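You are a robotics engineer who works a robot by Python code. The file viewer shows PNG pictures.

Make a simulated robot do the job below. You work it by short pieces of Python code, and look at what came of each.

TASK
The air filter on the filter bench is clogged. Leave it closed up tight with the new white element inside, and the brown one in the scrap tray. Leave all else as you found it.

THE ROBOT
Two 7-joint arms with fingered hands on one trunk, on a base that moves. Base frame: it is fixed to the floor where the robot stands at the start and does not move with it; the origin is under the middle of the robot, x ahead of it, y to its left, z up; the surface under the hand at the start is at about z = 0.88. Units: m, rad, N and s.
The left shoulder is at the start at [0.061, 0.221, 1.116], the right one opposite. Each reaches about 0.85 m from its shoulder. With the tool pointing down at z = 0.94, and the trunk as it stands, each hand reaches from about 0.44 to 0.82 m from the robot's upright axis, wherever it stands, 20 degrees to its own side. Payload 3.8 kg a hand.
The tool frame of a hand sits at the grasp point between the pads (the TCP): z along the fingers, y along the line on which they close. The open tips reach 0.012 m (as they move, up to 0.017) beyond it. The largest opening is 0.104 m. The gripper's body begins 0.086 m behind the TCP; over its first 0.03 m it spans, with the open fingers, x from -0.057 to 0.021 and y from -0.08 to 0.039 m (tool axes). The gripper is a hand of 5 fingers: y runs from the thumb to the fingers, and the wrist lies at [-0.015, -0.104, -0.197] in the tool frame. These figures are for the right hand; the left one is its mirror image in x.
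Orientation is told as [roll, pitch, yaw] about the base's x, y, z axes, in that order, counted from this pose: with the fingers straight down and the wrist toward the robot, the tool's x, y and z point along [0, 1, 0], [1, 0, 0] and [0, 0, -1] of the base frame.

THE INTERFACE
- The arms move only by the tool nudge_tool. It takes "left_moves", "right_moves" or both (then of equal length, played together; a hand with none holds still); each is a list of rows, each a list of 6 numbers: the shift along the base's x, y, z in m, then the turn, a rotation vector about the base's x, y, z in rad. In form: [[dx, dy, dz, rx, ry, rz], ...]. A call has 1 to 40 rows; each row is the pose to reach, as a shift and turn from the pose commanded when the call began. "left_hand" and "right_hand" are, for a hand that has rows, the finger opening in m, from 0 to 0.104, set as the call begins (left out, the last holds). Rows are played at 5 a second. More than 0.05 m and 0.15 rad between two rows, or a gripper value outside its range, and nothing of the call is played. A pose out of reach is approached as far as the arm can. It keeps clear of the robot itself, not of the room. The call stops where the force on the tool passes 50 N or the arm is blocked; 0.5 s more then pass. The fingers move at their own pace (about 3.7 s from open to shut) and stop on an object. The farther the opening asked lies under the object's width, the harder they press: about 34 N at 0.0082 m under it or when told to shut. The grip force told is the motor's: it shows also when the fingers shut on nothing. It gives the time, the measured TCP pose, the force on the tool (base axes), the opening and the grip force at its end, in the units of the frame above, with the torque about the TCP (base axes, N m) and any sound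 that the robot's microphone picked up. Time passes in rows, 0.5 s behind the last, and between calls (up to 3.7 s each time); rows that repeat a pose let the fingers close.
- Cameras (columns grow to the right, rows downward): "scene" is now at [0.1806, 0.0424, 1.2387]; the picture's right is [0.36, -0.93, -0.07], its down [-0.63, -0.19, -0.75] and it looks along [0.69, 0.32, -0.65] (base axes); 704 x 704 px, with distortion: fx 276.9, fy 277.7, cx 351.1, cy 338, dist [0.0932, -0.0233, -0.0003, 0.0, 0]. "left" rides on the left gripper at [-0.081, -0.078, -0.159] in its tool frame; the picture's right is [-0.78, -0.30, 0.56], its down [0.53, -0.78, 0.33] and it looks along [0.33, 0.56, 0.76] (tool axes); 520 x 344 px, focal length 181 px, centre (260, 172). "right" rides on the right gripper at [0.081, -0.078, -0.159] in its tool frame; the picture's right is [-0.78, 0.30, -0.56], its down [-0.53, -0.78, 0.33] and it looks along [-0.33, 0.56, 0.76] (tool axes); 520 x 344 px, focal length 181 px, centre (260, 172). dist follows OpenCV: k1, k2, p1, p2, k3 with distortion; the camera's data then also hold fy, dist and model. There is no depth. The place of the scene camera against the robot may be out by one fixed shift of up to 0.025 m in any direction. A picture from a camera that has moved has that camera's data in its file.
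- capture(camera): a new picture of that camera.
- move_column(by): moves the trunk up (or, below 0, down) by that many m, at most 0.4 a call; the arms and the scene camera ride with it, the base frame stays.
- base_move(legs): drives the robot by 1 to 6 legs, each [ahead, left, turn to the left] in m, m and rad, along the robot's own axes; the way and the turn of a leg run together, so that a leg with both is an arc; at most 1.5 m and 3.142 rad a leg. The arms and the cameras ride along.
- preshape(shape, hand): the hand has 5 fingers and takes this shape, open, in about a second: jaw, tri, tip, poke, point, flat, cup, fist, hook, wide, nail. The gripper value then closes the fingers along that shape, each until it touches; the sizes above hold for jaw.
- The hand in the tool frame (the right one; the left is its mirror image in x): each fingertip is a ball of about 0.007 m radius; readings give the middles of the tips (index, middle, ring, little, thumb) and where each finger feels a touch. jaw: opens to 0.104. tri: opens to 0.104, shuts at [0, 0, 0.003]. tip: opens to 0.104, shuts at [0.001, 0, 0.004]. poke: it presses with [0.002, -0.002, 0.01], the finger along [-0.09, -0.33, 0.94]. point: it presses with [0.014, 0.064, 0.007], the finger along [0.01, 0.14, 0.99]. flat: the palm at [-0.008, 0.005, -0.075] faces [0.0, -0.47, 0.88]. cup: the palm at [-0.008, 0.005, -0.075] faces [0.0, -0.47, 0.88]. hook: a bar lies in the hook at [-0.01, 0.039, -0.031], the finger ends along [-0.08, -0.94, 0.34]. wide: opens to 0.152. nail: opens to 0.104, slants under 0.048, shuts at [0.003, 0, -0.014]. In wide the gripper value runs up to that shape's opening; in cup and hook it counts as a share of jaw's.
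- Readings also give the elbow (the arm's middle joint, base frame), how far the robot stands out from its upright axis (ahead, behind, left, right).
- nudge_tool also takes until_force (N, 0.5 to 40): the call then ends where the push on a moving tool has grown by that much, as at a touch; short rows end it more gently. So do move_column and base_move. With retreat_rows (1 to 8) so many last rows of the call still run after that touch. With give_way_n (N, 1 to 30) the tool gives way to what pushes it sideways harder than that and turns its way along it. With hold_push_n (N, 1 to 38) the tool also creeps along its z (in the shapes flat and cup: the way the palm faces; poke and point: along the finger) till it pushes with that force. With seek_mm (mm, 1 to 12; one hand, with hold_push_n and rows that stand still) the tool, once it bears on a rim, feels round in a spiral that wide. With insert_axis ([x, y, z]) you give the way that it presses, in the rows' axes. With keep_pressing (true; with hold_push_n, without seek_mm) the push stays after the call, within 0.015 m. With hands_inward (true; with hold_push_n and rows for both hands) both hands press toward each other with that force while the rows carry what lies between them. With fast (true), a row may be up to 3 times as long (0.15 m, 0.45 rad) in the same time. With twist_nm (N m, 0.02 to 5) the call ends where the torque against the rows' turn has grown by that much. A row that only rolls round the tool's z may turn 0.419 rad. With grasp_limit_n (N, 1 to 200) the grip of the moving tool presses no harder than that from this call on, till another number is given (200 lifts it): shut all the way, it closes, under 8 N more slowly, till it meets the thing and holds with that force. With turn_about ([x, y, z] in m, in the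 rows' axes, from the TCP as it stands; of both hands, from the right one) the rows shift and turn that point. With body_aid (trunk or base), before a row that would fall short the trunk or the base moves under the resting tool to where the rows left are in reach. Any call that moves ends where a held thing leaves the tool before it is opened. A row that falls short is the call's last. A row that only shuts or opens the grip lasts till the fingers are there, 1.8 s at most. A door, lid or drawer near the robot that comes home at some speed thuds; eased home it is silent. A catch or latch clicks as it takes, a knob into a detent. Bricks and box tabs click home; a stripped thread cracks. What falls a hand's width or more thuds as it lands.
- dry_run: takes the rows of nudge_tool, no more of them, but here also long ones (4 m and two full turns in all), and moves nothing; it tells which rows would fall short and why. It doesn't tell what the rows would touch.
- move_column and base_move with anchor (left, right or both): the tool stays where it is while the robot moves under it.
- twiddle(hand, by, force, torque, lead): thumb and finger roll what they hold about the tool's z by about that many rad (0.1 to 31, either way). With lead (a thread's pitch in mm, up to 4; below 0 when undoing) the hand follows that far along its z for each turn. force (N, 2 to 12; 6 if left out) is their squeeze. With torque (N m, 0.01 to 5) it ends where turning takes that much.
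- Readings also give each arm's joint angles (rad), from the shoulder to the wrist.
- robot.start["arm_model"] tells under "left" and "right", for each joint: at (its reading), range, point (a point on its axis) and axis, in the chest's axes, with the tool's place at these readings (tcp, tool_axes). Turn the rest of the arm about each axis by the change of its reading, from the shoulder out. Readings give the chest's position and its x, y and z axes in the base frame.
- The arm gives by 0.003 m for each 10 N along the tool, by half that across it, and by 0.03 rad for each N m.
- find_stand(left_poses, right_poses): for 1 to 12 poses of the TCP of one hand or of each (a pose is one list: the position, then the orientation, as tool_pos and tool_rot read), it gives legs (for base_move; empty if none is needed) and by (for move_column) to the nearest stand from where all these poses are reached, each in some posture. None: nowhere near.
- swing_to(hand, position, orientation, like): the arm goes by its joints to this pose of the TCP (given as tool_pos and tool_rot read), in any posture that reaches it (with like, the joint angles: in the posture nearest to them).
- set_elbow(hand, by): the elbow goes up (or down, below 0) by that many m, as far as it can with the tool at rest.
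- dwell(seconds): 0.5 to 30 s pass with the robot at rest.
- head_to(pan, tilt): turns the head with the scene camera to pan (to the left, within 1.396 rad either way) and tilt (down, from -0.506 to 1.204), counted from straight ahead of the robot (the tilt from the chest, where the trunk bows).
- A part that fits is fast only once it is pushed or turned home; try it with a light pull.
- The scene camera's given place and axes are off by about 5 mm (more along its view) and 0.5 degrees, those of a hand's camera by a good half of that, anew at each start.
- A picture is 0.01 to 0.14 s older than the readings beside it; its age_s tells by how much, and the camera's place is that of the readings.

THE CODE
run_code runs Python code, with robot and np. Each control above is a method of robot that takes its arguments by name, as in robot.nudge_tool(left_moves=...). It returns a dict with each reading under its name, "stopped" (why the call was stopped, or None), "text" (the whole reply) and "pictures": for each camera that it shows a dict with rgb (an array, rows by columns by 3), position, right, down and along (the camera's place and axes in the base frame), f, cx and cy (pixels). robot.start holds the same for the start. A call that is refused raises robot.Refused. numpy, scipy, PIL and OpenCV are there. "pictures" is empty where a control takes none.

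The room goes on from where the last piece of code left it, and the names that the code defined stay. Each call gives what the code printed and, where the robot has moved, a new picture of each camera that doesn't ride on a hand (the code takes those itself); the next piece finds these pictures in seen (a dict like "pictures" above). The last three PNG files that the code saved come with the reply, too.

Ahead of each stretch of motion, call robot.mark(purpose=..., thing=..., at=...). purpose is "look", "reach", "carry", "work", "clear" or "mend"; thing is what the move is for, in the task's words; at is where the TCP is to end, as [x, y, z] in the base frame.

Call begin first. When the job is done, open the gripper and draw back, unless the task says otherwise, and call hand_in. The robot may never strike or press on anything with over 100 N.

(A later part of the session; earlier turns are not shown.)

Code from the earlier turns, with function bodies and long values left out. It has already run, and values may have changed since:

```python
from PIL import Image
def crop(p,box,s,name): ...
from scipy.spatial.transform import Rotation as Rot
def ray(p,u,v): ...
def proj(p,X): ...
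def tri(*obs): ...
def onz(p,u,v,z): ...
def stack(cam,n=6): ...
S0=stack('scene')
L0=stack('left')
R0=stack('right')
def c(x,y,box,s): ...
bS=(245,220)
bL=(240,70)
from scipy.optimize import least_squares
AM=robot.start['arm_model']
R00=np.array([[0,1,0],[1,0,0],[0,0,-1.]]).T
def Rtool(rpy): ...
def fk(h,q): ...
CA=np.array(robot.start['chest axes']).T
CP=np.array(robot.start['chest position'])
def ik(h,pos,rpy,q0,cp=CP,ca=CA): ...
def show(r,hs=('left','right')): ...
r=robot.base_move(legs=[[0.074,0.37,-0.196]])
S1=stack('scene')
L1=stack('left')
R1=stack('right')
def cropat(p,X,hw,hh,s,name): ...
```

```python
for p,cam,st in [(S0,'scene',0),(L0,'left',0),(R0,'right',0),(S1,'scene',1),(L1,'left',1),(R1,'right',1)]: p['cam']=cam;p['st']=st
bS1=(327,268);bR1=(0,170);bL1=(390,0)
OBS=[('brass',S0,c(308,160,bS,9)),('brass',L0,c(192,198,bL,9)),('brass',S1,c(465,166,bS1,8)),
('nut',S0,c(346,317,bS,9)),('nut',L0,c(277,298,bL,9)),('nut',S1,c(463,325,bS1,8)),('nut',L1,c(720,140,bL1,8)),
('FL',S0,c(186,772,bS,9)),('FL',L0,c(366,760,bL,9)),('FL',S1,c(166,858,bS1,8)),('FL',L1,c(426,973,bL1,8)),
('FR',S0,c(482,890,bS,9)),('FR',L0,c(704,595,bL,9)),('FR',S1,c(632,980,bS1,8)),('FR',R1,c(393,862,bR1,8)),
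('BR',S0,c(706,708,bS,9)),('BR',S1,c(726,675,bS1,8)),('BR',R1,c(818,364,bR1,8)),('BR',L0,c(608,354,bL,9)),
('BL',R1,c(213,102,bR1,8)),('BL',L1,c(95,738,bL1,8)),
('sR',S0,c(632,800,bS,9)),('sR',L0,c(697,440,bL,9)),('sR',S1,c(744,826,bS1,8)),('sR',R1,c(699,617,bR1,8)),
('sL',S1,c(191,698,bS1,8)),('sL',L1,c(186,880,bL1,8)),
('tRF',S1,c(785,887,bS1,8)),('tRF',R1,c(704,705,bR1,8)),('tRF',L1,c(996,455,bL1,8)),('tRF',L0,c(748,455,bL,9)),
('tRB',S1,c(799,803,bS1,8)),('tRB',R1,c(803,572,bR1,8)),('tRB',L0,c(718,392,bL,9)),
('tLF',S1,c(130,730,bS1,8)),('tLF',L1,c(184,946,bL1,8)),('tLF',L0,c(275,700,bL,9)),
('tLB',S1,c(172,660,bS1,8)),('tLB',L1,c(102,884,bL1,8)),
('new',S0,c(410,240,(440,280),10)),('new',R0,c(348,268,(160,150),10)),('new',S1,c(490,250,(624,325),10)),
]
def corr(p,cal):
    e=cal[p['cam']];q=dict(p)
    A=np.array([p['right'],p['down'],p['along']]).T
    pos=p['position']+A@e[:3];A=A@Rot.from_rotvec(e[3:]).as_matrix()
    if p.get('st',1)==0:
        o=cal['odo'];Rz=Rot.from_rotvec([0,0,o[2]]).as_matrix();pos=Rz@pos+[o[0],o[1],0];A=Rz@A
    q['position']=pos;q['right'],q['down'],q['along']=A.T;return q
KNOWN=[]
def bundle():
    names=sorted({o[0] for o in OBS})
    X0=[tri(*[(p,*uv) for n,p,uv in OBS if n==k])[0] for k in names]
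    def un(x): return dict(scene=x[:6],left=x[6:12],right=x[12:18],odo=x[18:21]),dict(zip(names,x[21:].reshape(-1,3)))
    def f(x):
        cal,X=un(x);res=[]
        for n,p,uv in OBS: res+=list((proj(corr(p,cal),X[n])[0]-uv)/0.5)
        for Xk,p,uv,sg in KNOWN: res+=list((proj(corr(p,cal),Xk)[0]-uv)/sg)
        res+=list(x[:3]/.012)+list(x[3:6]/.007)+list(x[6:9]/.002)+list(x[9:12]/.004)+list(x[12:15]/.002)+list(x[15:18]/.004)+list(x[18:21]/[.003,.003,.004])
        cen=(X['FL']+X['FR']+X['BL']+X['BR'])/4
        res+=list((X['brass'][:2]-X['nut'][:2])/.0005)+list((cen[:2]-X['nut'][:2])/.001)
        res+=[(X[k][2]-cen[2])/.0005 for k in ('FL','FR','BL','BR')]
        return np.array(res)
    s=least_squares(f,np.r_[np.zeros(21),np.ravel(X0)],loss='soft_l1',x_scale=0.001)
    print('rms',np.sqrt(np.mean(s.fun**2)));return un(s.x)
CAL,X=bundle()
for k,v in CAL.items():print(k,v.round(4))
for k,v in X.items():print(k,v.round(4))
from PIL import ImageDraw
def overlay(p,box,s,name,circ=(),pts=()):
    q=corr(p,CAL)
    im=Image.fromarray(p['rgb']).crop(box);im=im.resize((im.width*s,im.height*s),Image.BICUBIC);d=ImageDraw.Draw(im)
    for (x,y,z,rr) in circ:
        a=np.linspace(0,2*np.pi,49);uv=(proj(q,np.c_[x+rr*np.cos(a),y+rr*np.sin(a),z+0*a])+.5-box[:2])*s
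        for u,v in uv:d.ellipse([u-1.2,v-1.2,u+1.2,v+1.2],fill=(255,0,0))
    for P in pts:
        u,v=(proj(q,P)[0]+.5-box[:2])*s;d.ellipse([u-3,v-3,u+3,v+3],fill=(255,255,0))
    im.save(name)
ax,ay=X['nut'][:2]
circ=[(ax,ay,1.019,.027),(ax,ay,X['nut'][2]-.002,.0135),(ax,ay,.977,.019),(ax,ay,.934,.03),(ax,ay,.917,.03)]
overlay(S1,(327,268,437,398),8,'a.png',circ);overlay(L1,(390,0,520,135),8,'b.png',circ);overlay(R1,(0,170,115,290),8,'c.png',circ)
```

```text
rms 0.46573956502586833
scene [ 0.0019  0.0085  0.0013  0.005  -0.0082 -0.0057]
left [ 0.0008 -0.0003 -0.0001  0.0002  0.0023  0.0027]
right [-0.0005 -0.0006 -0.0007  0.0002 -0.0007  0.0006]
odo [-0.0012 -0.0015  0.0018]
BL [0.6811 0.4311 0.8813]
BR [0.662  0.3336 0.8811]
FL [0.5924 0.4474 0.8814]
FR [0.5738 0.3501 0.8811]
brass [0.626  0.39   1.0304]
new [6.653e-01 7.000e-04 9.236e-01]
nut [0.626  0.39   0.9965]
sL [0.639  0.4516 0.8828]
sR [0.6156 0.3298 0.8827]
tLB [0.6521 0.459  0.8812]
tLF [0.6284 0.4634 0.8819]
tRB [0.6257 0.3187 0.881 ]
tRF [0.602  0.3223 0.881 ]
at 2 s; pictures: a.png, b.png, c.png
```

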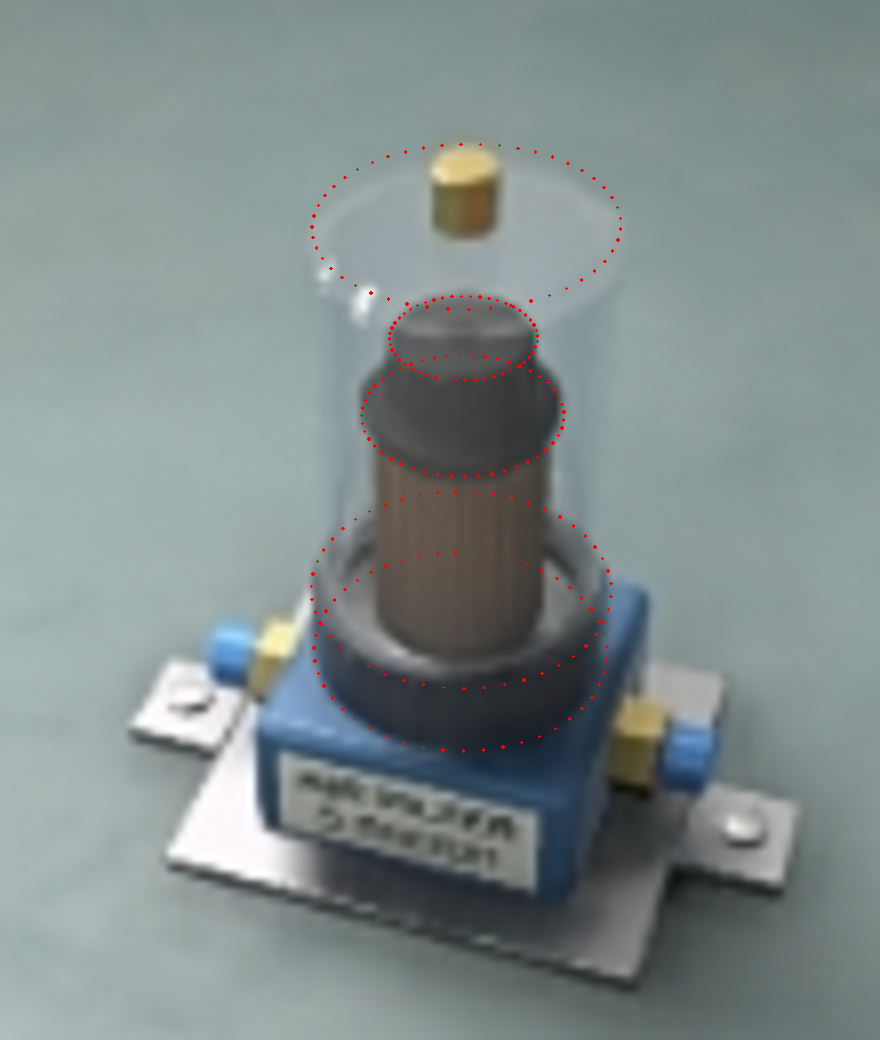

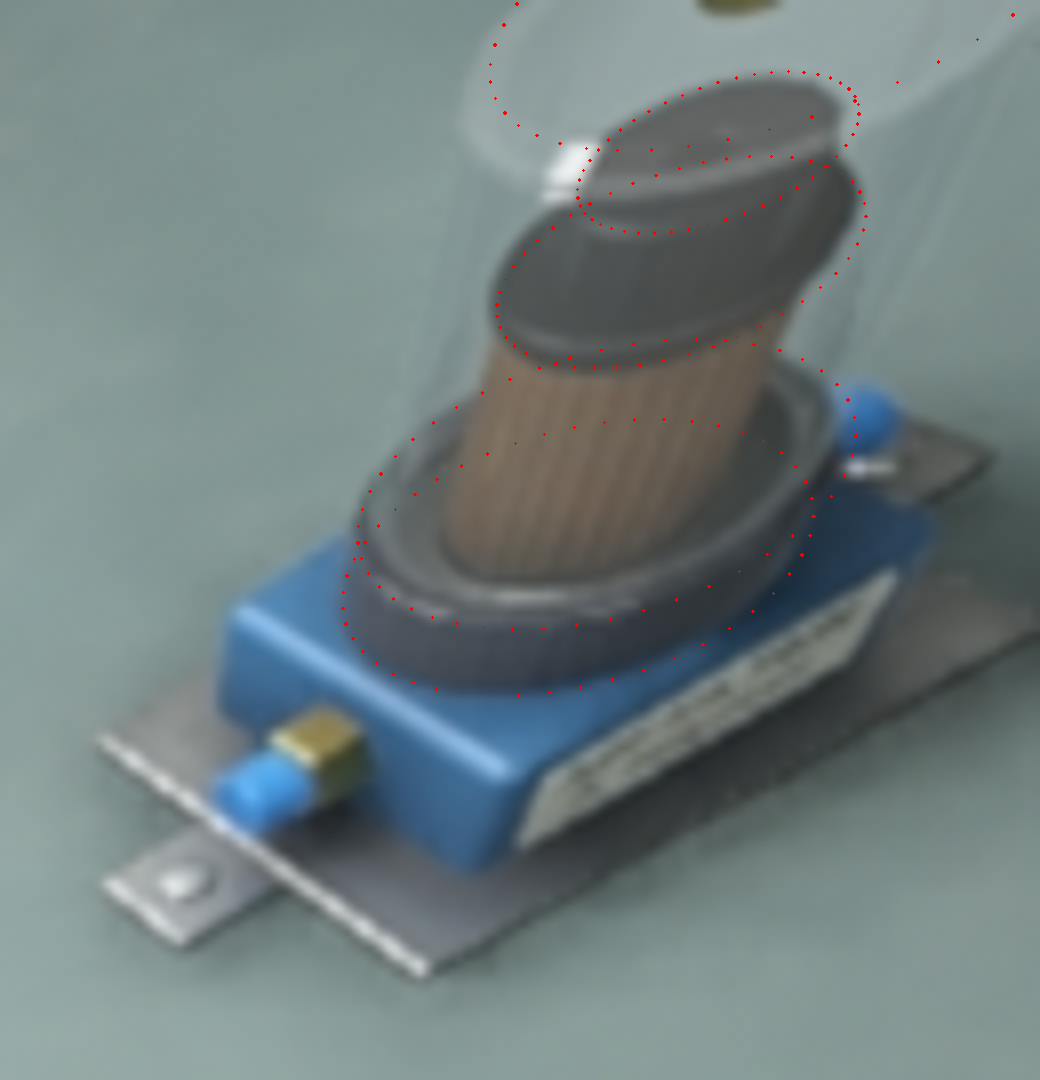

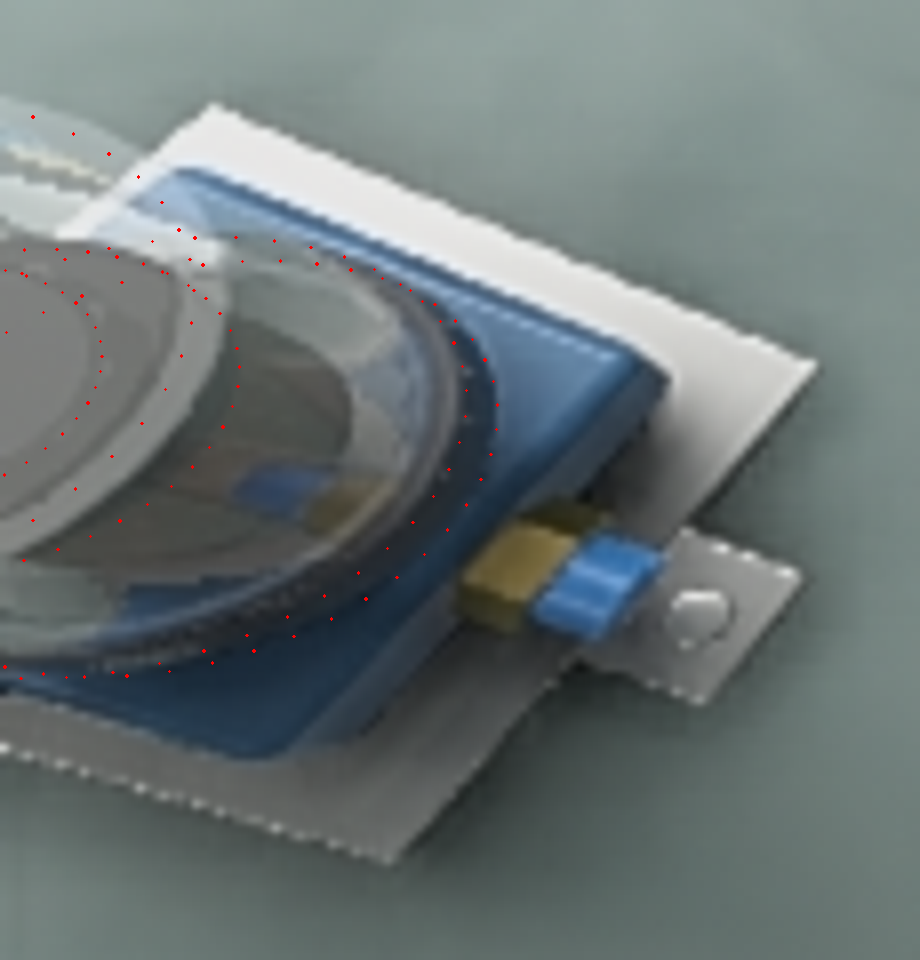

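```python
AX=np.array([0.627,0.3906])
robot.mark(purpose='reach',thing='filter bowl',at=[0.627,0.391,0.992])
r=robot.move_column(by=0.15,anchor='both');print(r['text']);last=r
from scipy.interpolate import PchipInterpolator
def pose(h,r=None):
    r=r or last;return np.r_[r[h+'_tool_pos'],r[h+'_tool_rot']].astype(float)
def curve(p0,wps,vmax=.04,wmax=.135):
    W=np.array([p0]+[np.array(w,float) for w in wps])
    seg=np.maximum(np.linalg.norm(np.diff(W[:,:3],axis=0),axis=1)/vmax,np.linalg.norm(np.diff(W[:,3:],axis=0),axis=1)/wmax)+1e-6
    s=np.r_[0,np.cumsum(seg)];D=PchipInterpolator(s,W)(np.linspace(0,s[-1],600))
    d=np.maximum(np.linalg.norm(np.diff(D[:,:3],axis=0),axis=1)/vmax,np.linalg.norm(np.diff(D[:,3:],axis=0),axis=1)/wmax)+1e-9
    return D,np.r_[0,np.cumsum(d)]
def mkrows(p0,wps,n=None,**kw):
    D,u=curve(p0,wps,**kw)
    n=n or int(np.ceil(u[-1]))+(1 if u[-1]>1.5 else 0)
    w=np.ones(n)
    if n>2:w[0]=w[-1]=.5
    t=np.cumsum(w)/w.sum()*u[-1]
    Q=np.stack([np.interp(t,u,D[:,i]) for i in range(6)],1)
    R0_=Rot.from_euler('xyz',p0[3:])
    return [list(map(float,np.r_[q[:3]-p0[:3],(Rot.from_euler('xyz',q[3:])*R0_.inv()).as_rotvec()])) for q in Q]
def plan(left=None,right=None,**kw):
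    d={h:w for h,w in (('left',left),('right',right)) if w is not None}
    n=max(len(mkrows(pose(h),w,**kw)) for h,w in d.items())
    return {h+'_moves':mkrows(pose(h),w,n=n,**kw) for h,w in d.items()}
def run(pl,**kw):
    global last
    last=robot.nudge_tool(**pl,**kw);show(last,[k.split('_')[0] for k in pl]);return last
pl=plan(left=[[*AX,1.075,0,0,-1.8]],right=[[.57,.16,1.06,0,0,.8]])
print(len(pl['left_moves']),robot.dry_run(**pl)['text'])
p0=pose('left')
rows=[[*(AX-p0[:2]),0,0,0,-1.8-p0[5]]]+[[*(AX-p0[:2]),.992-p0[2],0,0,y-p0[5]] for y in (-1.8,-1.2,-.6,0,.3,.6,.9,1.2)]
print(robot.dry_run(left_moves=rows)['text'])
```

```text
t: 5.4
left_tool_pos: [0.5845, 0.7107, 1.0769]
left_tool_rot: [0.0, 0.002, -0.189]
left_force: [-0.1, 0.1, 0.2]
left_ft_torque: [-0.03, -0.01, 0.03]
left_opening: 0.1038
left_grasp_force: 0.2
left_shape: jaw
left_fingertips: [[-0.0061, 0.058, 0.003], [0.0107, 0.0585, 0.0041], [0.0275, 0.0596, 0.0004], [0.0431, 0.0574, -0.0188], [0.0001, -0.0595, 0.0026]]
left_joint angles: [-0.082, 0.843, 0.574, 2.091, 0.977, -1.564, 0.058]
left_elbow: [0.2148, 0.7901, 1.0912]
right_tool_pos: [0.6794, 0.1837, 1.1006]
right_tool_rot: [-0.002, 0.002, -0.191]
right_force: [0.1, 0.1, 0.6]
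right_ft_torque: [-0.02, 0.04, 0.01]
right_opening: 0.1036
right_grasp_force: 0.2
right_shape: jaw
right_fingertips: [[0.0054, 0.0579, 0.0029], [-0.0106, 0.0593, 0.004], [-0.0272, 0.0584, -0.0001], [-0.0429, 0.0565, -0.0187], [0.0004, -0.0587, 0.0015]]
right_joint angles: [1.47, 0.476, -1.325, 1.501, -2.244, 1.388, -2.14]
right_elbow: [0.3309, -0.0249, 1.2473]
trunk travel left (down, up): [-0.347, 0.11]
robot x, y, heading: [0.1045, 0.3542, -0.189]
stands out: [0.671, 0.361, 0.517, 0.403]
chest position: [0.0868, 0.3571, 1.2767]
chest axes: [[0.9816, -0.1882, -0.0329], [0.1883, 0.9821, 0.0], [0.0323, -0.0062, 0.9995]]
head pan, tilt: [0.379, 0.548]
13 right hand would fall short: row 11, 12, 13 (row 11: joint 7 at its end (1 is at the shoulder); short by 0.004 m and 0.035 rad; another posture of the arm reaches the last pose; with body_aid the robot looks for a place from which the rows are in reach)
left fingertips at the last pose, as now bent (base frame): [[0.608, 0.335, 1.074], [0.624, 0.33, 1.073], [0.64, 0.325, 1.077], [0.656, 0.325, 1.096], [0.64, 0.447, 1.075]]
right fingertips at the last pose, as now bent (base frame): [[0.607, 0.206, 1.059], [0.62, 0.195, 1.058], [0.632, 0.183, 1.062], [0.641, 0.171, 1.081], [0.53, 0.118, 1.06]]
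left hand would fall short: row 9 (row 9: the arm would meet the robot's body; short by 0.001 m and 0.122 rad; another posture of the arm reaches the last pose; with body_aid the robot looks for a place from which the rows are in reach)
left fingertips at the last pose, as now bent (base frame): [[0.654, 0.442, 0.991], [0.638, 0.449, 0.99], [0.623, 0.456, 0.994], [0.608, 0.459, 1.013], [0.605, 0.335, 0.992]]
at 5 s; pictures: scene
```

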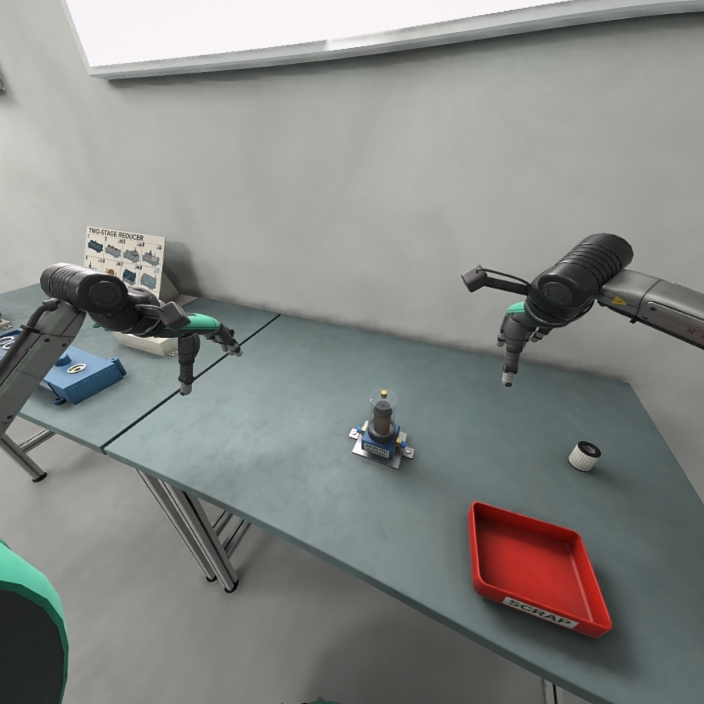

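```python
S2=stack('scene');S2['cam']='scene'
def dry(h,wps):
    p0=pose(h);R0_=Rot.from_euler('xyz',p0[3:])
    rows=[list(map(float,np.r_[np.array(q[:3])-p0[:3],(Rot.from_euler('xyz',q[3:])*R0_.inv()).as_rotvec()])) for q in wps]
    print(robot.dry_run(**{h+'_moves':rows})['text'])
dry('right',[[.60,.14,1.07,0,0,.45],[*AX,1.04,0,0,.6],[*AX,.96,0,0,.6],[*AX,1.05,0,0,.6],[.47,.17,1.0,0,0,0.1],[.47,.16,.915,0,0,0.1],[.5,.14,1.0,0,0,0.1],[.665,0,.97,0,0,0],[.665,0,.91,0,0,0],[.65,.1,1.05,0,0,.2],[*AX,1.04,0,0,.6]])
dry('left',[[*AX,1.075,0,0,-2.0],[*AX,.992,0,0,-2.0],[*AX,.992,0,0,-.8],[*AX,.992,0,0,.5],[*AX,.992,0,0,-.8],[*AX,.992,0,0,-2.0],[*AX,.992,0,0,-.8],[*AX,.992,0,0,.5],[*AX,1.1,0,0,.5]])
cropat(S2,[.627,.391,.95],50,55,9,'a.png')
cropat(S2,[.665,0,.90],30,30,12,'b.png')
```

```text
every row is in reach
right fingertips at the last pose, as now bent (base frame): [[0.672, 0.428, 1.039], [0.683, 0.415, 1.038], [0.692, 0.401, 1.042], [0.699, 0.387, 1.061], [0.579, 0.357, 1.04]]
every row is in reach
left fingertips at the last pose, as now bent (base frame): [[0.681, 0.413, 1.099], [0.673, 0.428, 1.098], [0.666, 0.443, 1.102], [0.656, 0.455, 1.121], [0.575, 0.362, 1.1]]
a.png (330, 367, 430, 477) 9
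b.png (552, 427, 612, 487) 12
at 5 s; pictures: scene, a.png, b.png
```

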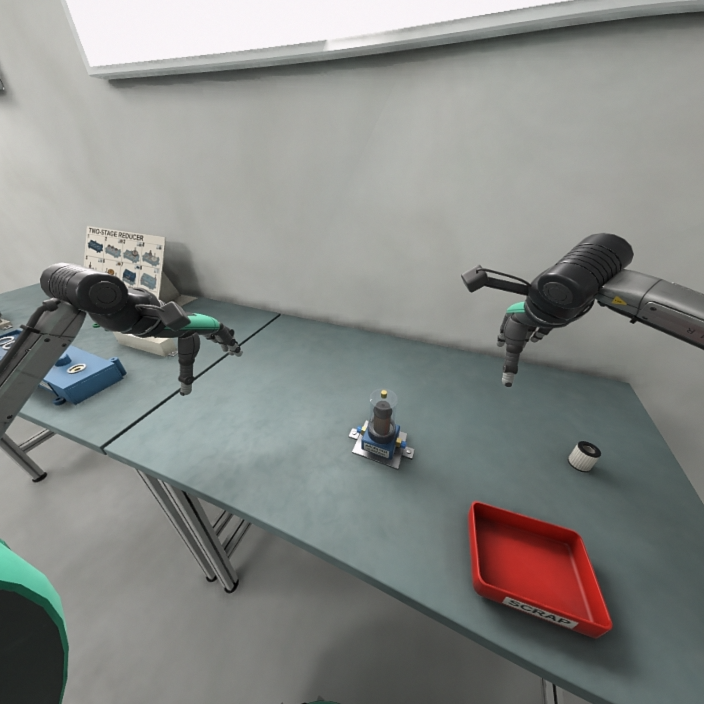

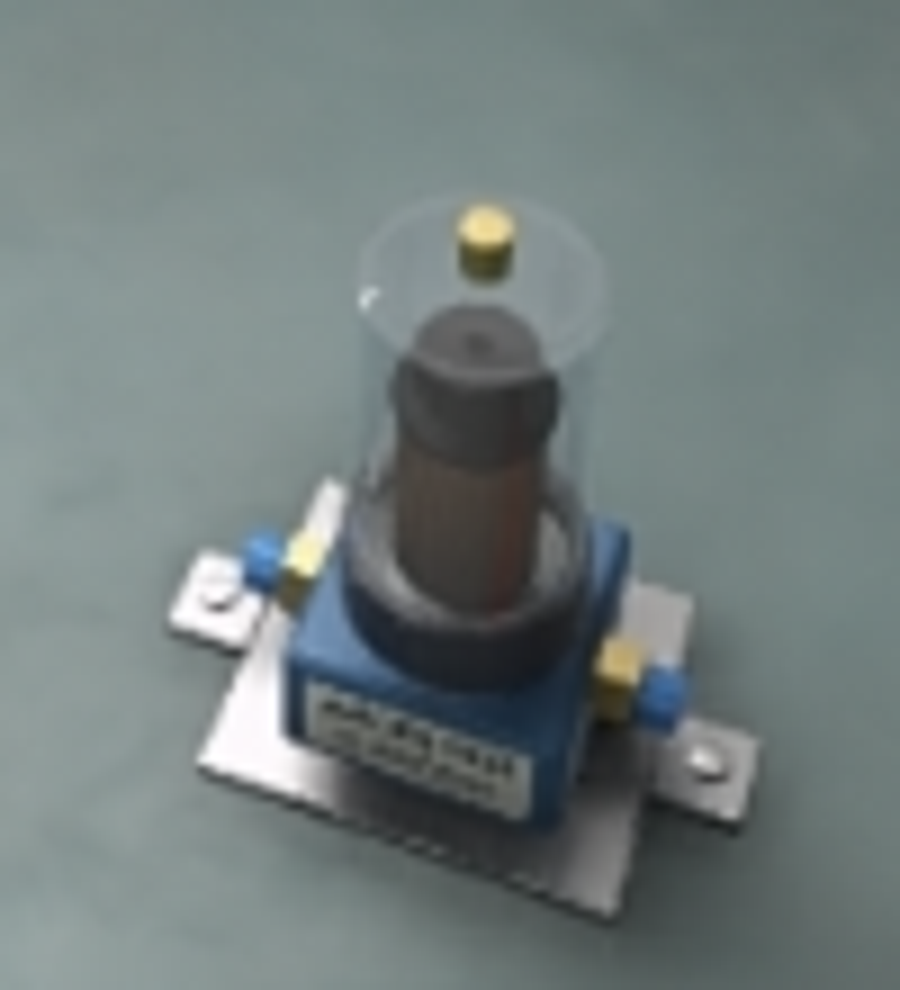

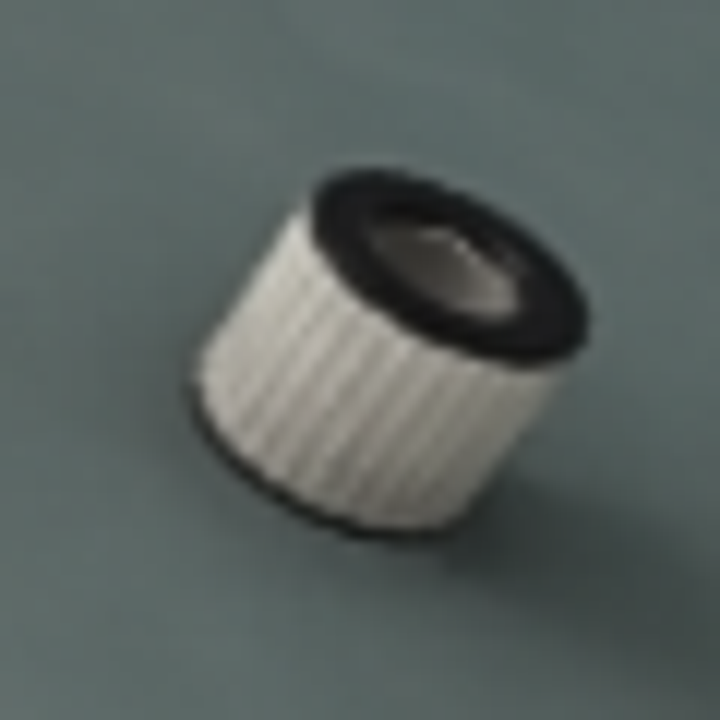

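```python
bS2=(330,367)
OBS+=[('brass',S2,c(486,228,bS2,9)),('nut',S2,c(479,345,bS2,9)),('FL',S2,c(196,766,bS2,9)),('FR',S2,c(612,917,bS2,9)),('BR',S2,c(695,598,bS2,9)),('BL',S2,c(328,477,bS2,9)),
('sR',S2,c(709,762,bS2,9)),('sL',S2,c(222,594,bS2,9)),('tRF',S2,c(742,825,bS2,9)),('tRB',S2,c(762,742,bS2,9)),('tLF',S2,c(165,623,bS2,9)),('tLB',S2,c(207,548,bS2,9)),('new',S2,c(450,264,(552,427),12))]
CAL,X=bundle();print(X['nut'],X['new'],CAL)
robot.mark(purpose='reach',thing='filter bowl',at=[0.627,0.391,0.992])
last=robot.preshape(shape='tri',hand='left');print(last['left_fingertips'])
pl=plan(left=[[.62,.48,1.077,0,0,-1.5],[*AX,1.06,0,0,-2.0]],right=[[.60,.13,1.08,0,0,.45]])
r=run(pl,left_hand=0.076);print(r['left_fingertips'],r['left_joint angles'])
def grab():
    out=[]
    for cam in ('scene','left','right'):
        p=stack(cam,4);p['cam']=cam;out.append(p)
    return out
S3,L3,R3=grab()
circ=[(*AX,1.016,.027),(*AX,1.0304,.006),(*AX,.977,.019),(*AX,.934,.03)]
overlay(L3,(130,60,390,320),4,'a.png',circ)
overlay(R3,(0,0,520,344),2,'b.png',circ)
```

```text
rms 0.49234343359643135
[0.62573545 0.3902573  0.99792281] [0.66474053 0.00219028 0.92722846] {'scene': array([ 0.00090779,  0.00659874,  0.0007578 ,  0.00330058, -0.00637285,
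       -0.00833609]), 'left': array([ 0.00093004, -0.00065466, -0.0001375 ,  0.00081345,  0.00303291,
        0.00132107]), 'right': array([-5.78120425e-04, -7.43456495e-04, -8.34706436e-04,  5.72035319e-05,
       -9.05283359e-04,  1.07767190e-03]), 'odo': array([ 2.22515577e-05, -9.84252697e-04,  2.43131723e-03])}
[[-0.0084, 0.0585, 0.0022], [0.0085, 0.059, 0.0036], [0.0253, -0.0079, -0.05], [0.0372, -0.0084, -0.0548], [0.0001, -0.0595, 0.0026]]
t 10.0 stopped: None
left pos [0.626, 0.3892, 1.0608] rot [0.0, -0.002, -2.002] F [-0.4, 0.2, -0.4] T [0.02, -0.01, 0.02] open 0.0778 grip 0.1
right pos [0.6004, 0.1322, 1.0812] rot [0.0, 0.004, 0.448] F [-0.6, 0.4, -0.3] T [0.01, -0.01, 0.02] open 0.1036 grip 0.1
  left joints allow a turn about the tool's z of [1.745, -4.014]
  right joints allow a turn about the tool's z of [3.316, 0.0]
[[-0.0087, 0.0448, 0.0035], [0.0092, 0.0446, 0.0039], [0.0254, -0.0072, -0.055], [0.0368, -0.0078, -0.0616], [-0.0003, -0.0462, 0.0035]] [0.995, 0.457, -0.572, 1.333, 1.464, -1.81, -1.169]
at 10 s; pictures: scene, a.png, b.png
```

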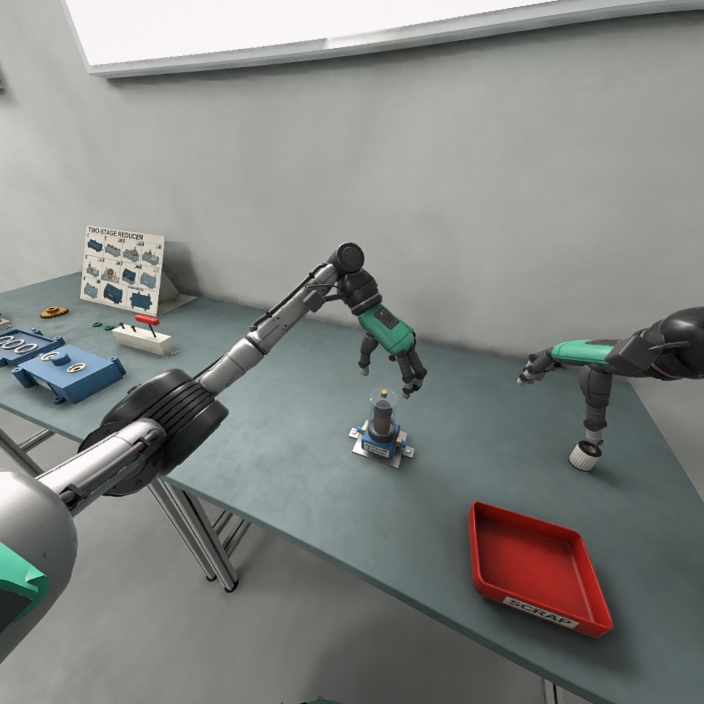

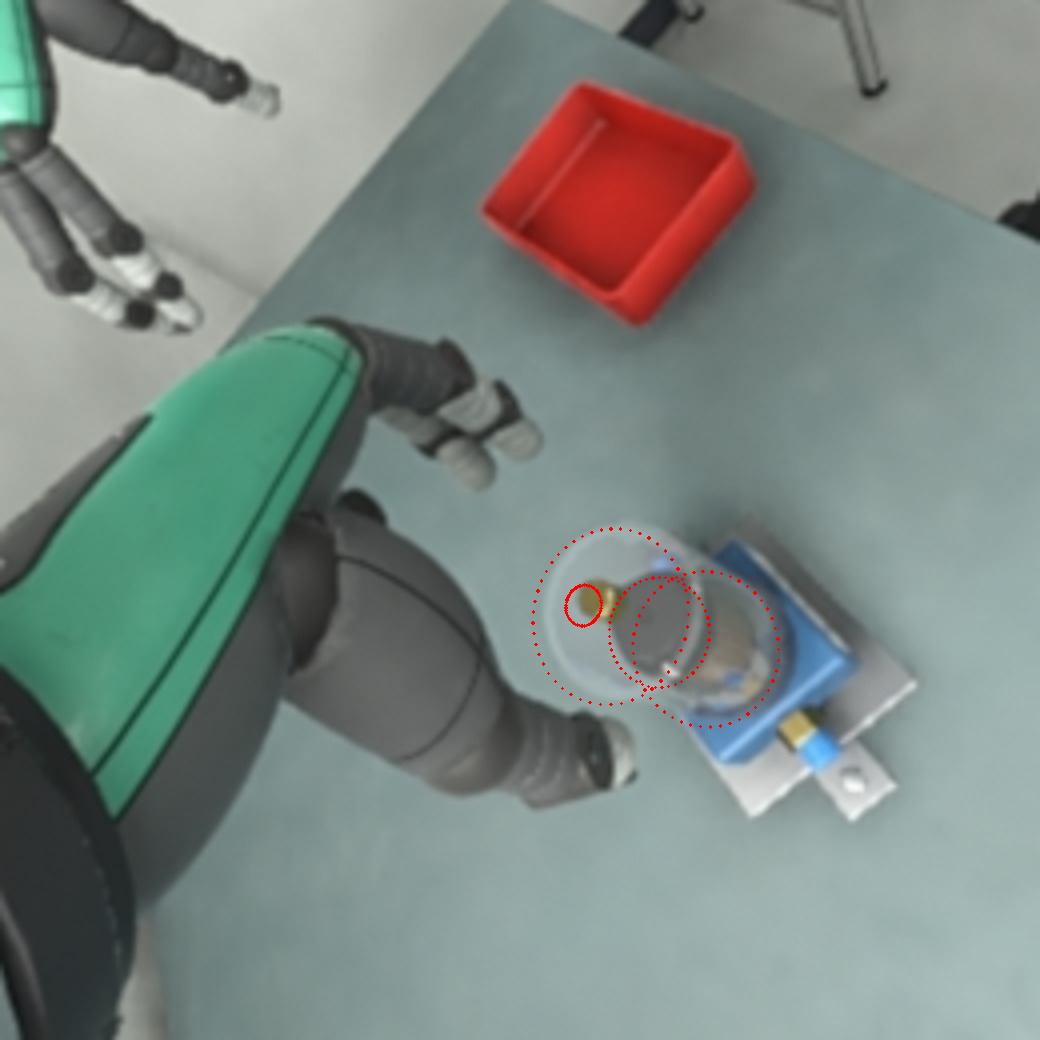

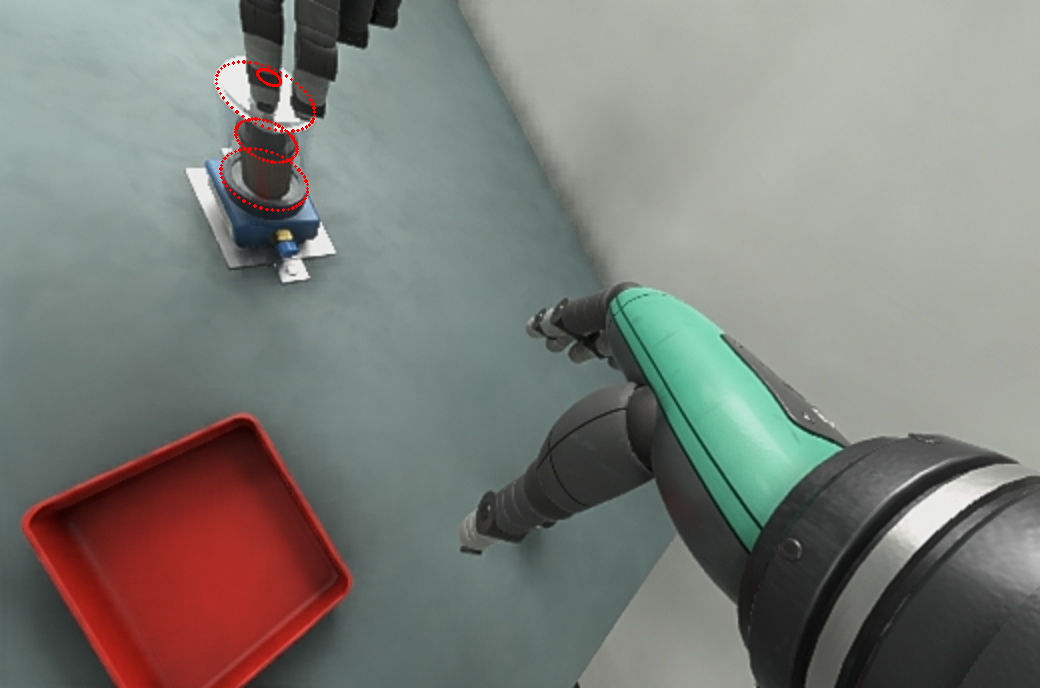

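```python
crop(L3,(255,175,370,275),9,'a.png');crop(R3,(85,0,215,150),7,'b.png');crop(S3,(340,300,450,420),8,'c.png')
def tipsW(h,r=None):
    r=r or last;return np.array(r[h+'_tool_pos'])+np.array(r[h+'_fingertips'])@Rtool(r[h+'_tool_rot']).T
print((proj(corr(S3,CAL),tipsW('left'))+.5-(340,300))*8)
print((proj(corr(R3,CAL),tipsW('left'))+.5-(85,0))*7)
print((proj(corr(L3,CAL),tipsW('left'))+.5-(130,60))*4)
```

```text
[[523.52011649 756.66720742]
 [559.05111383 711.35653722]
 [408.43322533 385.64752331]
 [432.5774955  338.01145431]
 [199.64679524 579.34536147]]
[[ 315.56352936  330.15952928]
 [ 449.299331    367.94308878]
 [ 565.13645238 -221.44918886]
 [ 657.49970739 -231.29046211]
 [ 316.5943649   -66.54437392]]
[[510.1518531  437.15909125]
 [466.20551763 469.46902193]
 [302.53403626 615.54815927]
 [241.9408584  637.90377909]
 [594.86525896 755.14975793]]
at 10 s; pictures: a.png, b.png, c.png
```

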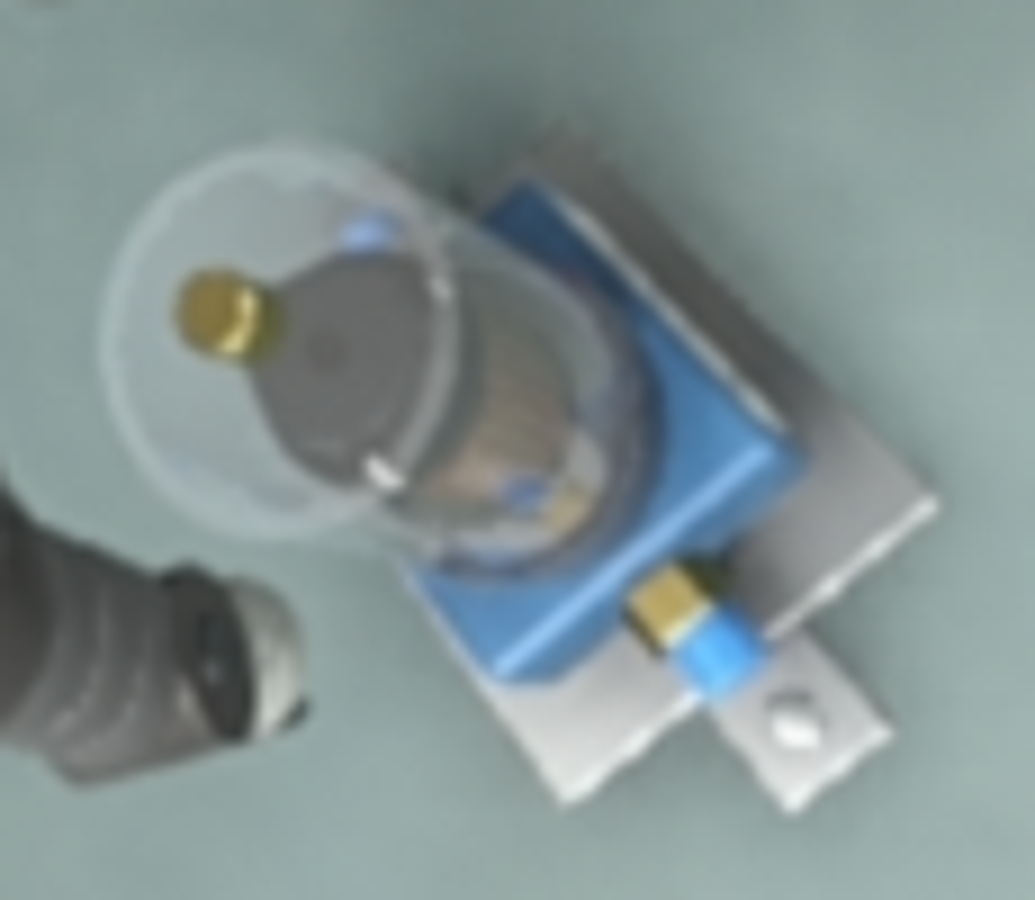

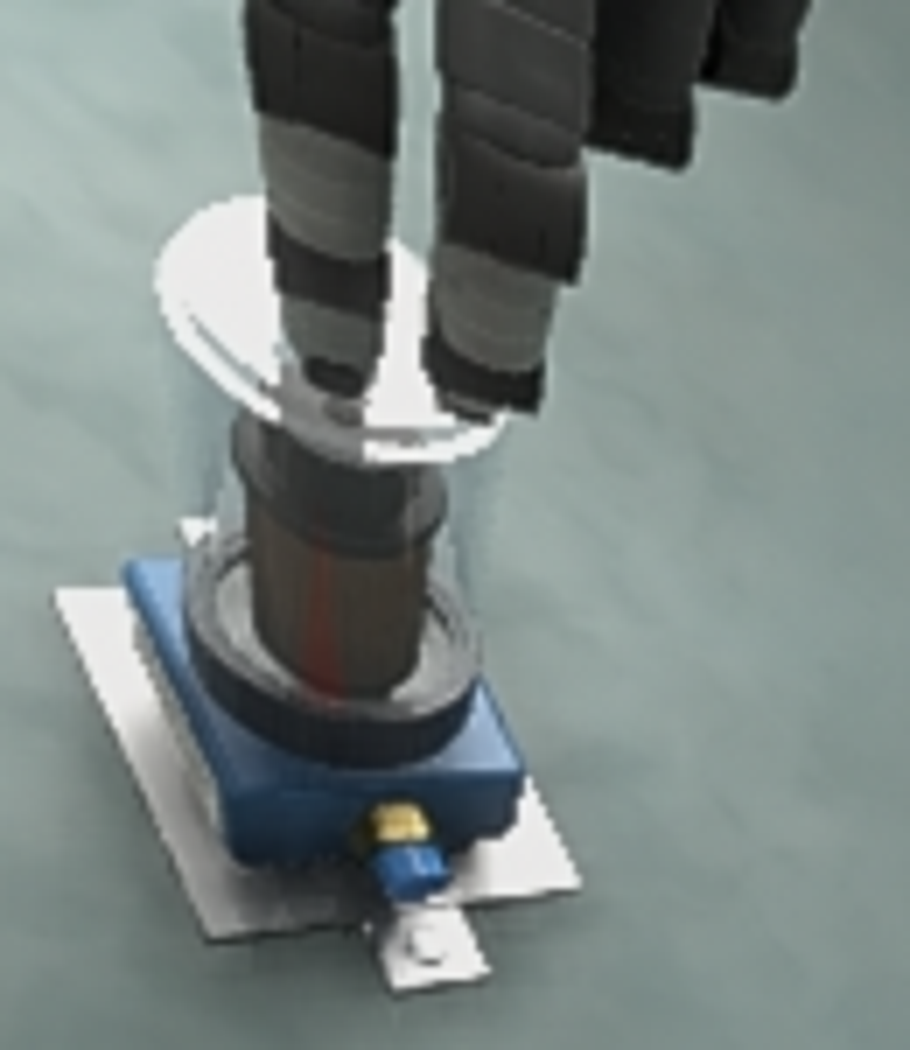

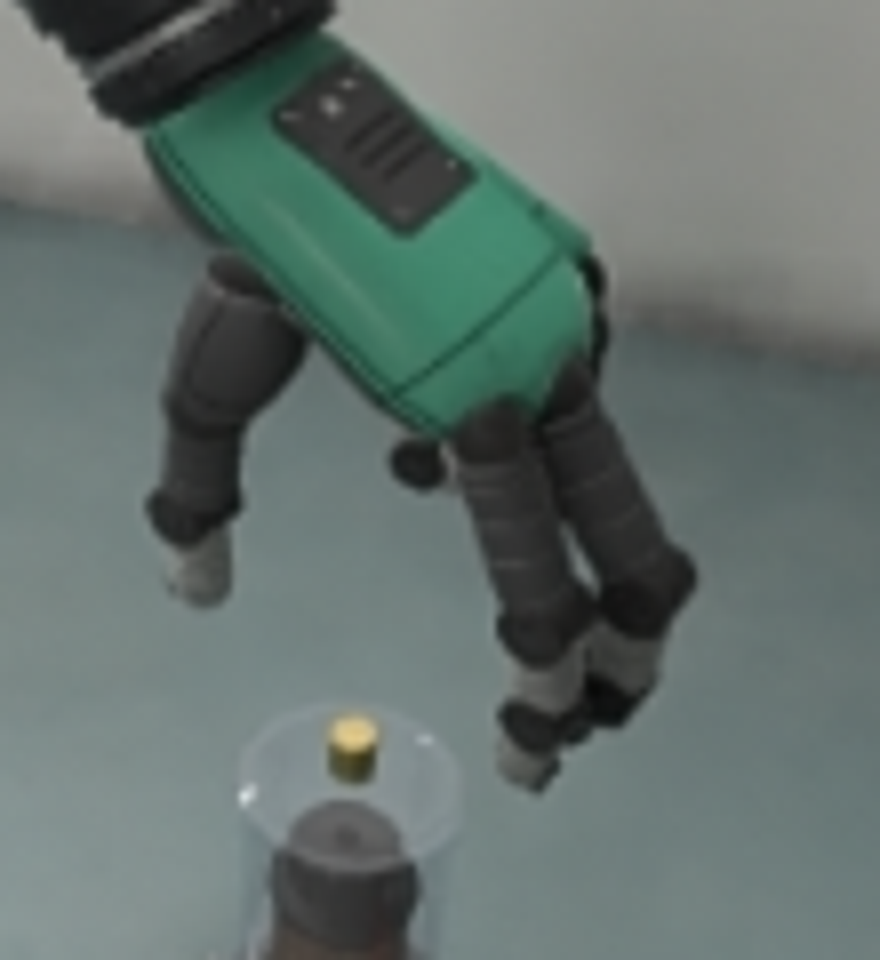

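```python
bL3=(255,175);bR3=(85,0)
OBS+=[('brass',L3,c(216,313,bL3,9)),('nut',L3,c(325,352,bL3,9)),('FL',L3,c(940,502,bL3,9)),('BL',L3,c(565,803,bL3,9)),('FR',L3,c(558,122,bL3,9)),('sL',L3,c(796,720,bL3,9)),('tLF',L3,c(892,733,bL3,9)),('tLB',L3,c(792,812,bL3,9)),
('FL',R3,c(52,589,bR3,7)),('FR',R3,c(208,938,bR3,7)),('BR',R3,c(583,884,bR3,7)),('BL',R3,c(177,519,bR3,7)),('sR',R3,c(428,941,bR3,7)),('tRF',R3,c(393,990,bR3,7)),('tRB',R3,c(492,974,bR3,7))]
T=tipsW('left')
KNOWN+=[(T[0],S3,c(526,759,(340,300),8),.7),(T[4],S3,c(203,577,(340,300),8),.7),(T[0],L3,c(518,440,(130,60),4),.8),(T[1],L3,c(473,469,(130,60),4),.8)]
CAL,X=bundle()
for k,v in CAL.items():print(k,v.round(4))
for k,v in X.items():print(k,v.round(4))
print((X['FL']+X['FR']+X['BL']+X['BR'])/4)
AX=X['nut'][:2].copy()
circ=[(*AX,1.016,.027),(*AX,X['brass'][2],.006),(*AX,.977,.019),(*AX,.934,.03)]
overlay(L3,(255,175,370,275),9,'a.png',circ);overlay(R3,(85,0,215,150),7,'b.png',circ)
```

```text
rms 5.932490237862579
scene [-0.0013  0.0071 -0.0006  0.0041 -0.0046 -0.0074]
left [-0.0021 -0.0011 -0.0009 -0.0012  0.0071  0.0071]
right [-0.0013 -0.0004 -0.0014 -0.002  -0.0035  0.0003]
odo [-0.0001 -0.001   0.0033]
BL [0.6787 0.4319 0.8841]
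BR [0.6602 0.3349 0.8838]
FL [0.5908 0.4487 0.8839]
FR [0.5724 0.3513 0.8837]
brass [0.6244 0.3917 1.0326]
new [0.6619 0.0038 0.9286]
nut [0.6244 0.3915 0.9988]
sL [0.6372 0.4524 0.8852]
sR [0.6139 0.3312 0.8856]
tLB [0.6503 0.4599 0.8839]
tLF [0.6274 0.4643 0.8839]
tRB [0.6239 0.3197 0.8833]
tRF [0.6002 0.3236 0.8837]
[0.62552335 0.39171873 0.88385793]
at 10 s; pictures: a.png, b.png
```

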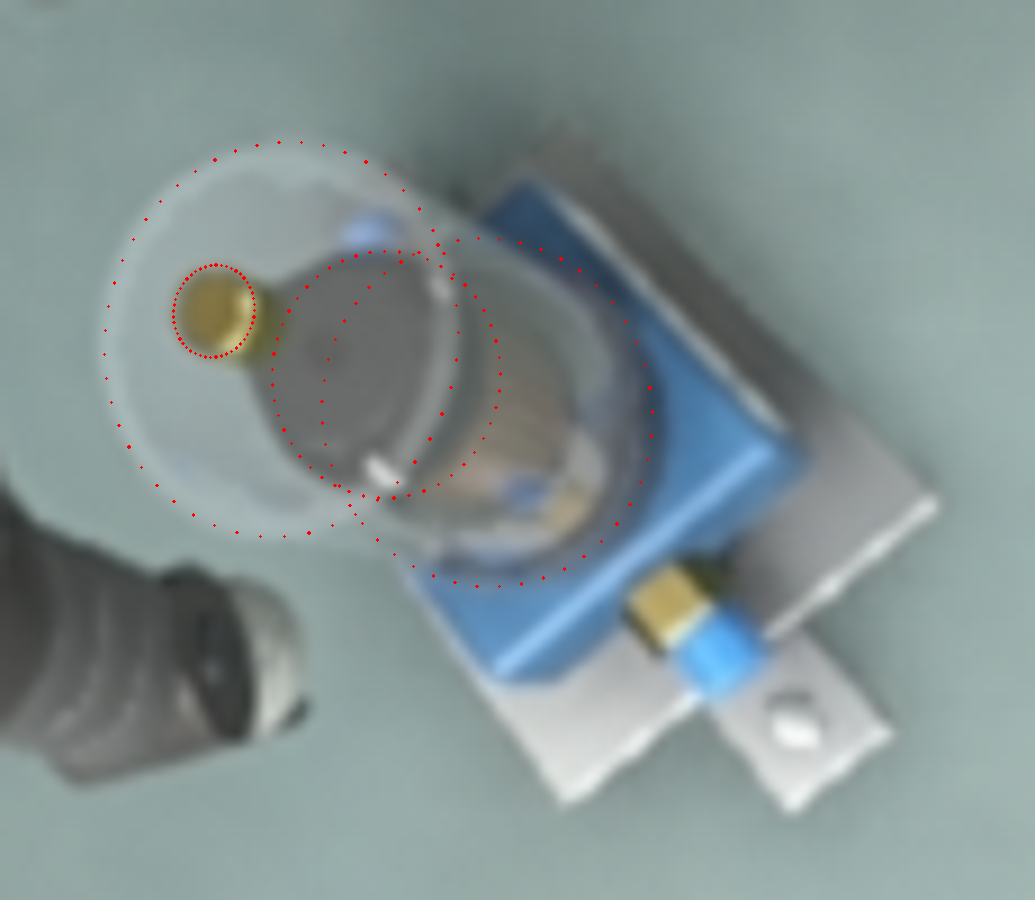

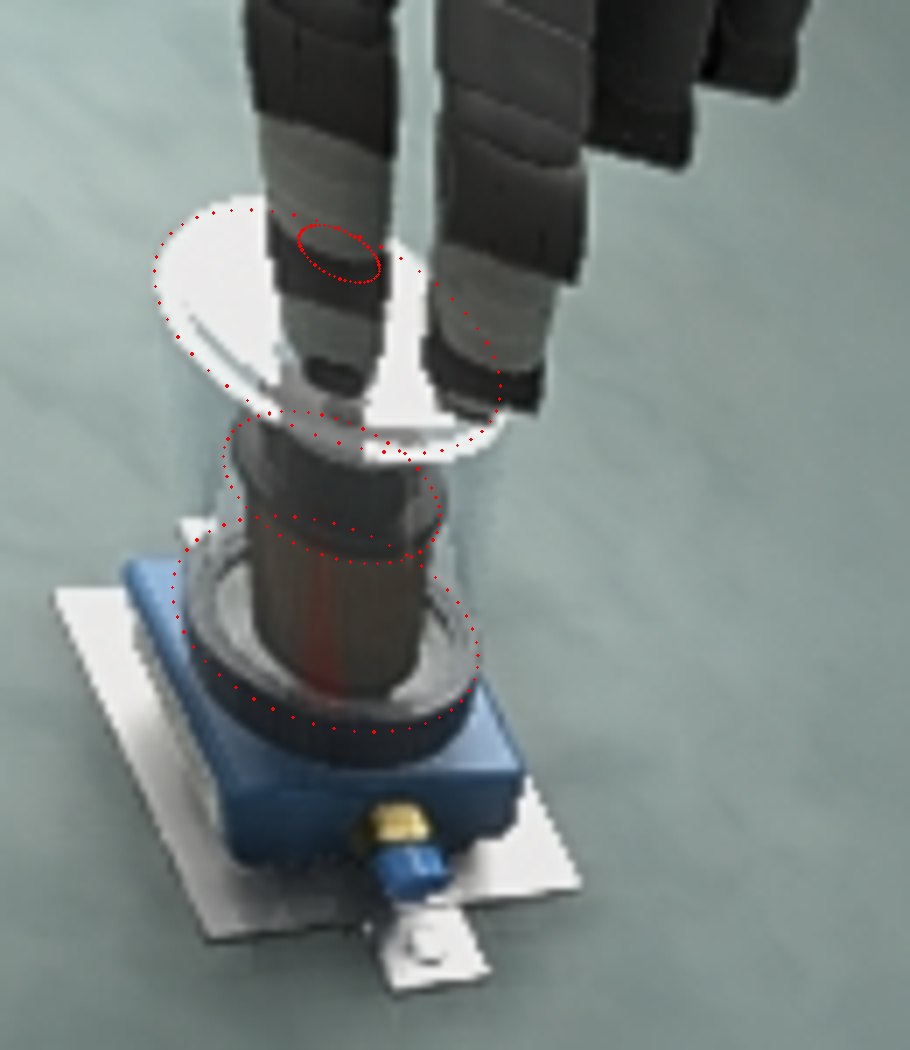

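```python
bad=[]
for i,(n,p,uv) in enumerate(OBS):
    e=proj(corr(p,CAL),X[n])[0]-uv
    if np.linalg.norm(e)>1: print(i,n,p['cam'],e.round(1))
    if np.linalg.norm(e)>3: bad.append(i)
for Xk,p,uv,sg in KNOWN: print(p['cam'],(proj(corr(p,CAL),Xk)[0]-uv).round(1))
OBS=[o for i,o in enumerate(OBS) if i not in bad]
CAL,X=bundle();print(X['nut'],X['brass'],X['new'],(X['FL']+X['FR']+X['BL']+X['BR'])/4)
```

```text
66 BL right [38.  10.2]
scene [ 0.4 -0.6]
scene [0.2 0.1]
left [-0.2 -0.7]
left [0.1 0.2]
rms 0.5576710371006555
[0.62446867 0.39152158 0.99878898] [0.62449627 0.39172085 1.03252293] [0.66210645 0.00369191 0.92850349] [0.62564605 0.39168671 0.88367507]
at 10 s; pictures: none, as the robot has not moved
```

```python
AX=np.array([0.625,0.3917])
robot.mark(purpose='reach',thing='filter bowl',at=[*AX,1.0])
r=run(plan(left=[[*AX,1.0,0,0,-2.0]],vmax=.015))
Z=[0.]*6
if np.linalg.norm(r['left_force'])<3:
    r=run(dict(left_moves=[Z]),left_hand=0.0,grasp_limit_n=30);print(r['left_fingertips'])
S4,L4,R4=grab()
crop(L4,(190,130,370,290),5,'a.png');crop(R4,(65,0,215,150),6,'b.png');crop(S4,(325,330,445,480),6,'c.png')
```

```text
t 11.6 stopped: None
left pos [0.6273, 0.3935, 1.0012] rot [-0.002, -0.002, -2.0] F [-0.9, -0.6, 0.9] T [0.0, 0.01, 0.01] open 0.0778 grip 0.0
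  left joints allow a turn about the tool's z of [1.745, -2.618]
t 14.3 stopped: None
left pos [0.6274, 0.3931, 1.0007] rot [0.001, 0.0, -1.998] F [1.3, 0.5, -0.8] T [0.05, -0.03, 0.09] open 0.0431 grip 30.2
  left_mean force [0.27, -0.06, -0.13]
  left_touch [[-0.0083, 0.0295, 0.0039], [0.0067, 0.0299, 0.0033], None, None, [-0.0008, -0.0238, 0.0027]]
  right_mean force [0.11, -0.01, -0.08]
  left joints allow a turn about the tool's z of [1.745, -2.618]
[[-0.0098, 0.0337, 0.0044], [0.0091, 0.0331, 0.003], [0.0252, -0.0068, -0.0636], [0.0363, -0.0081, -0.0674], [0.0001, -0.0283, 0.0034]]
at 14 s; pictures: scene, a.png, b.png, c.png
```

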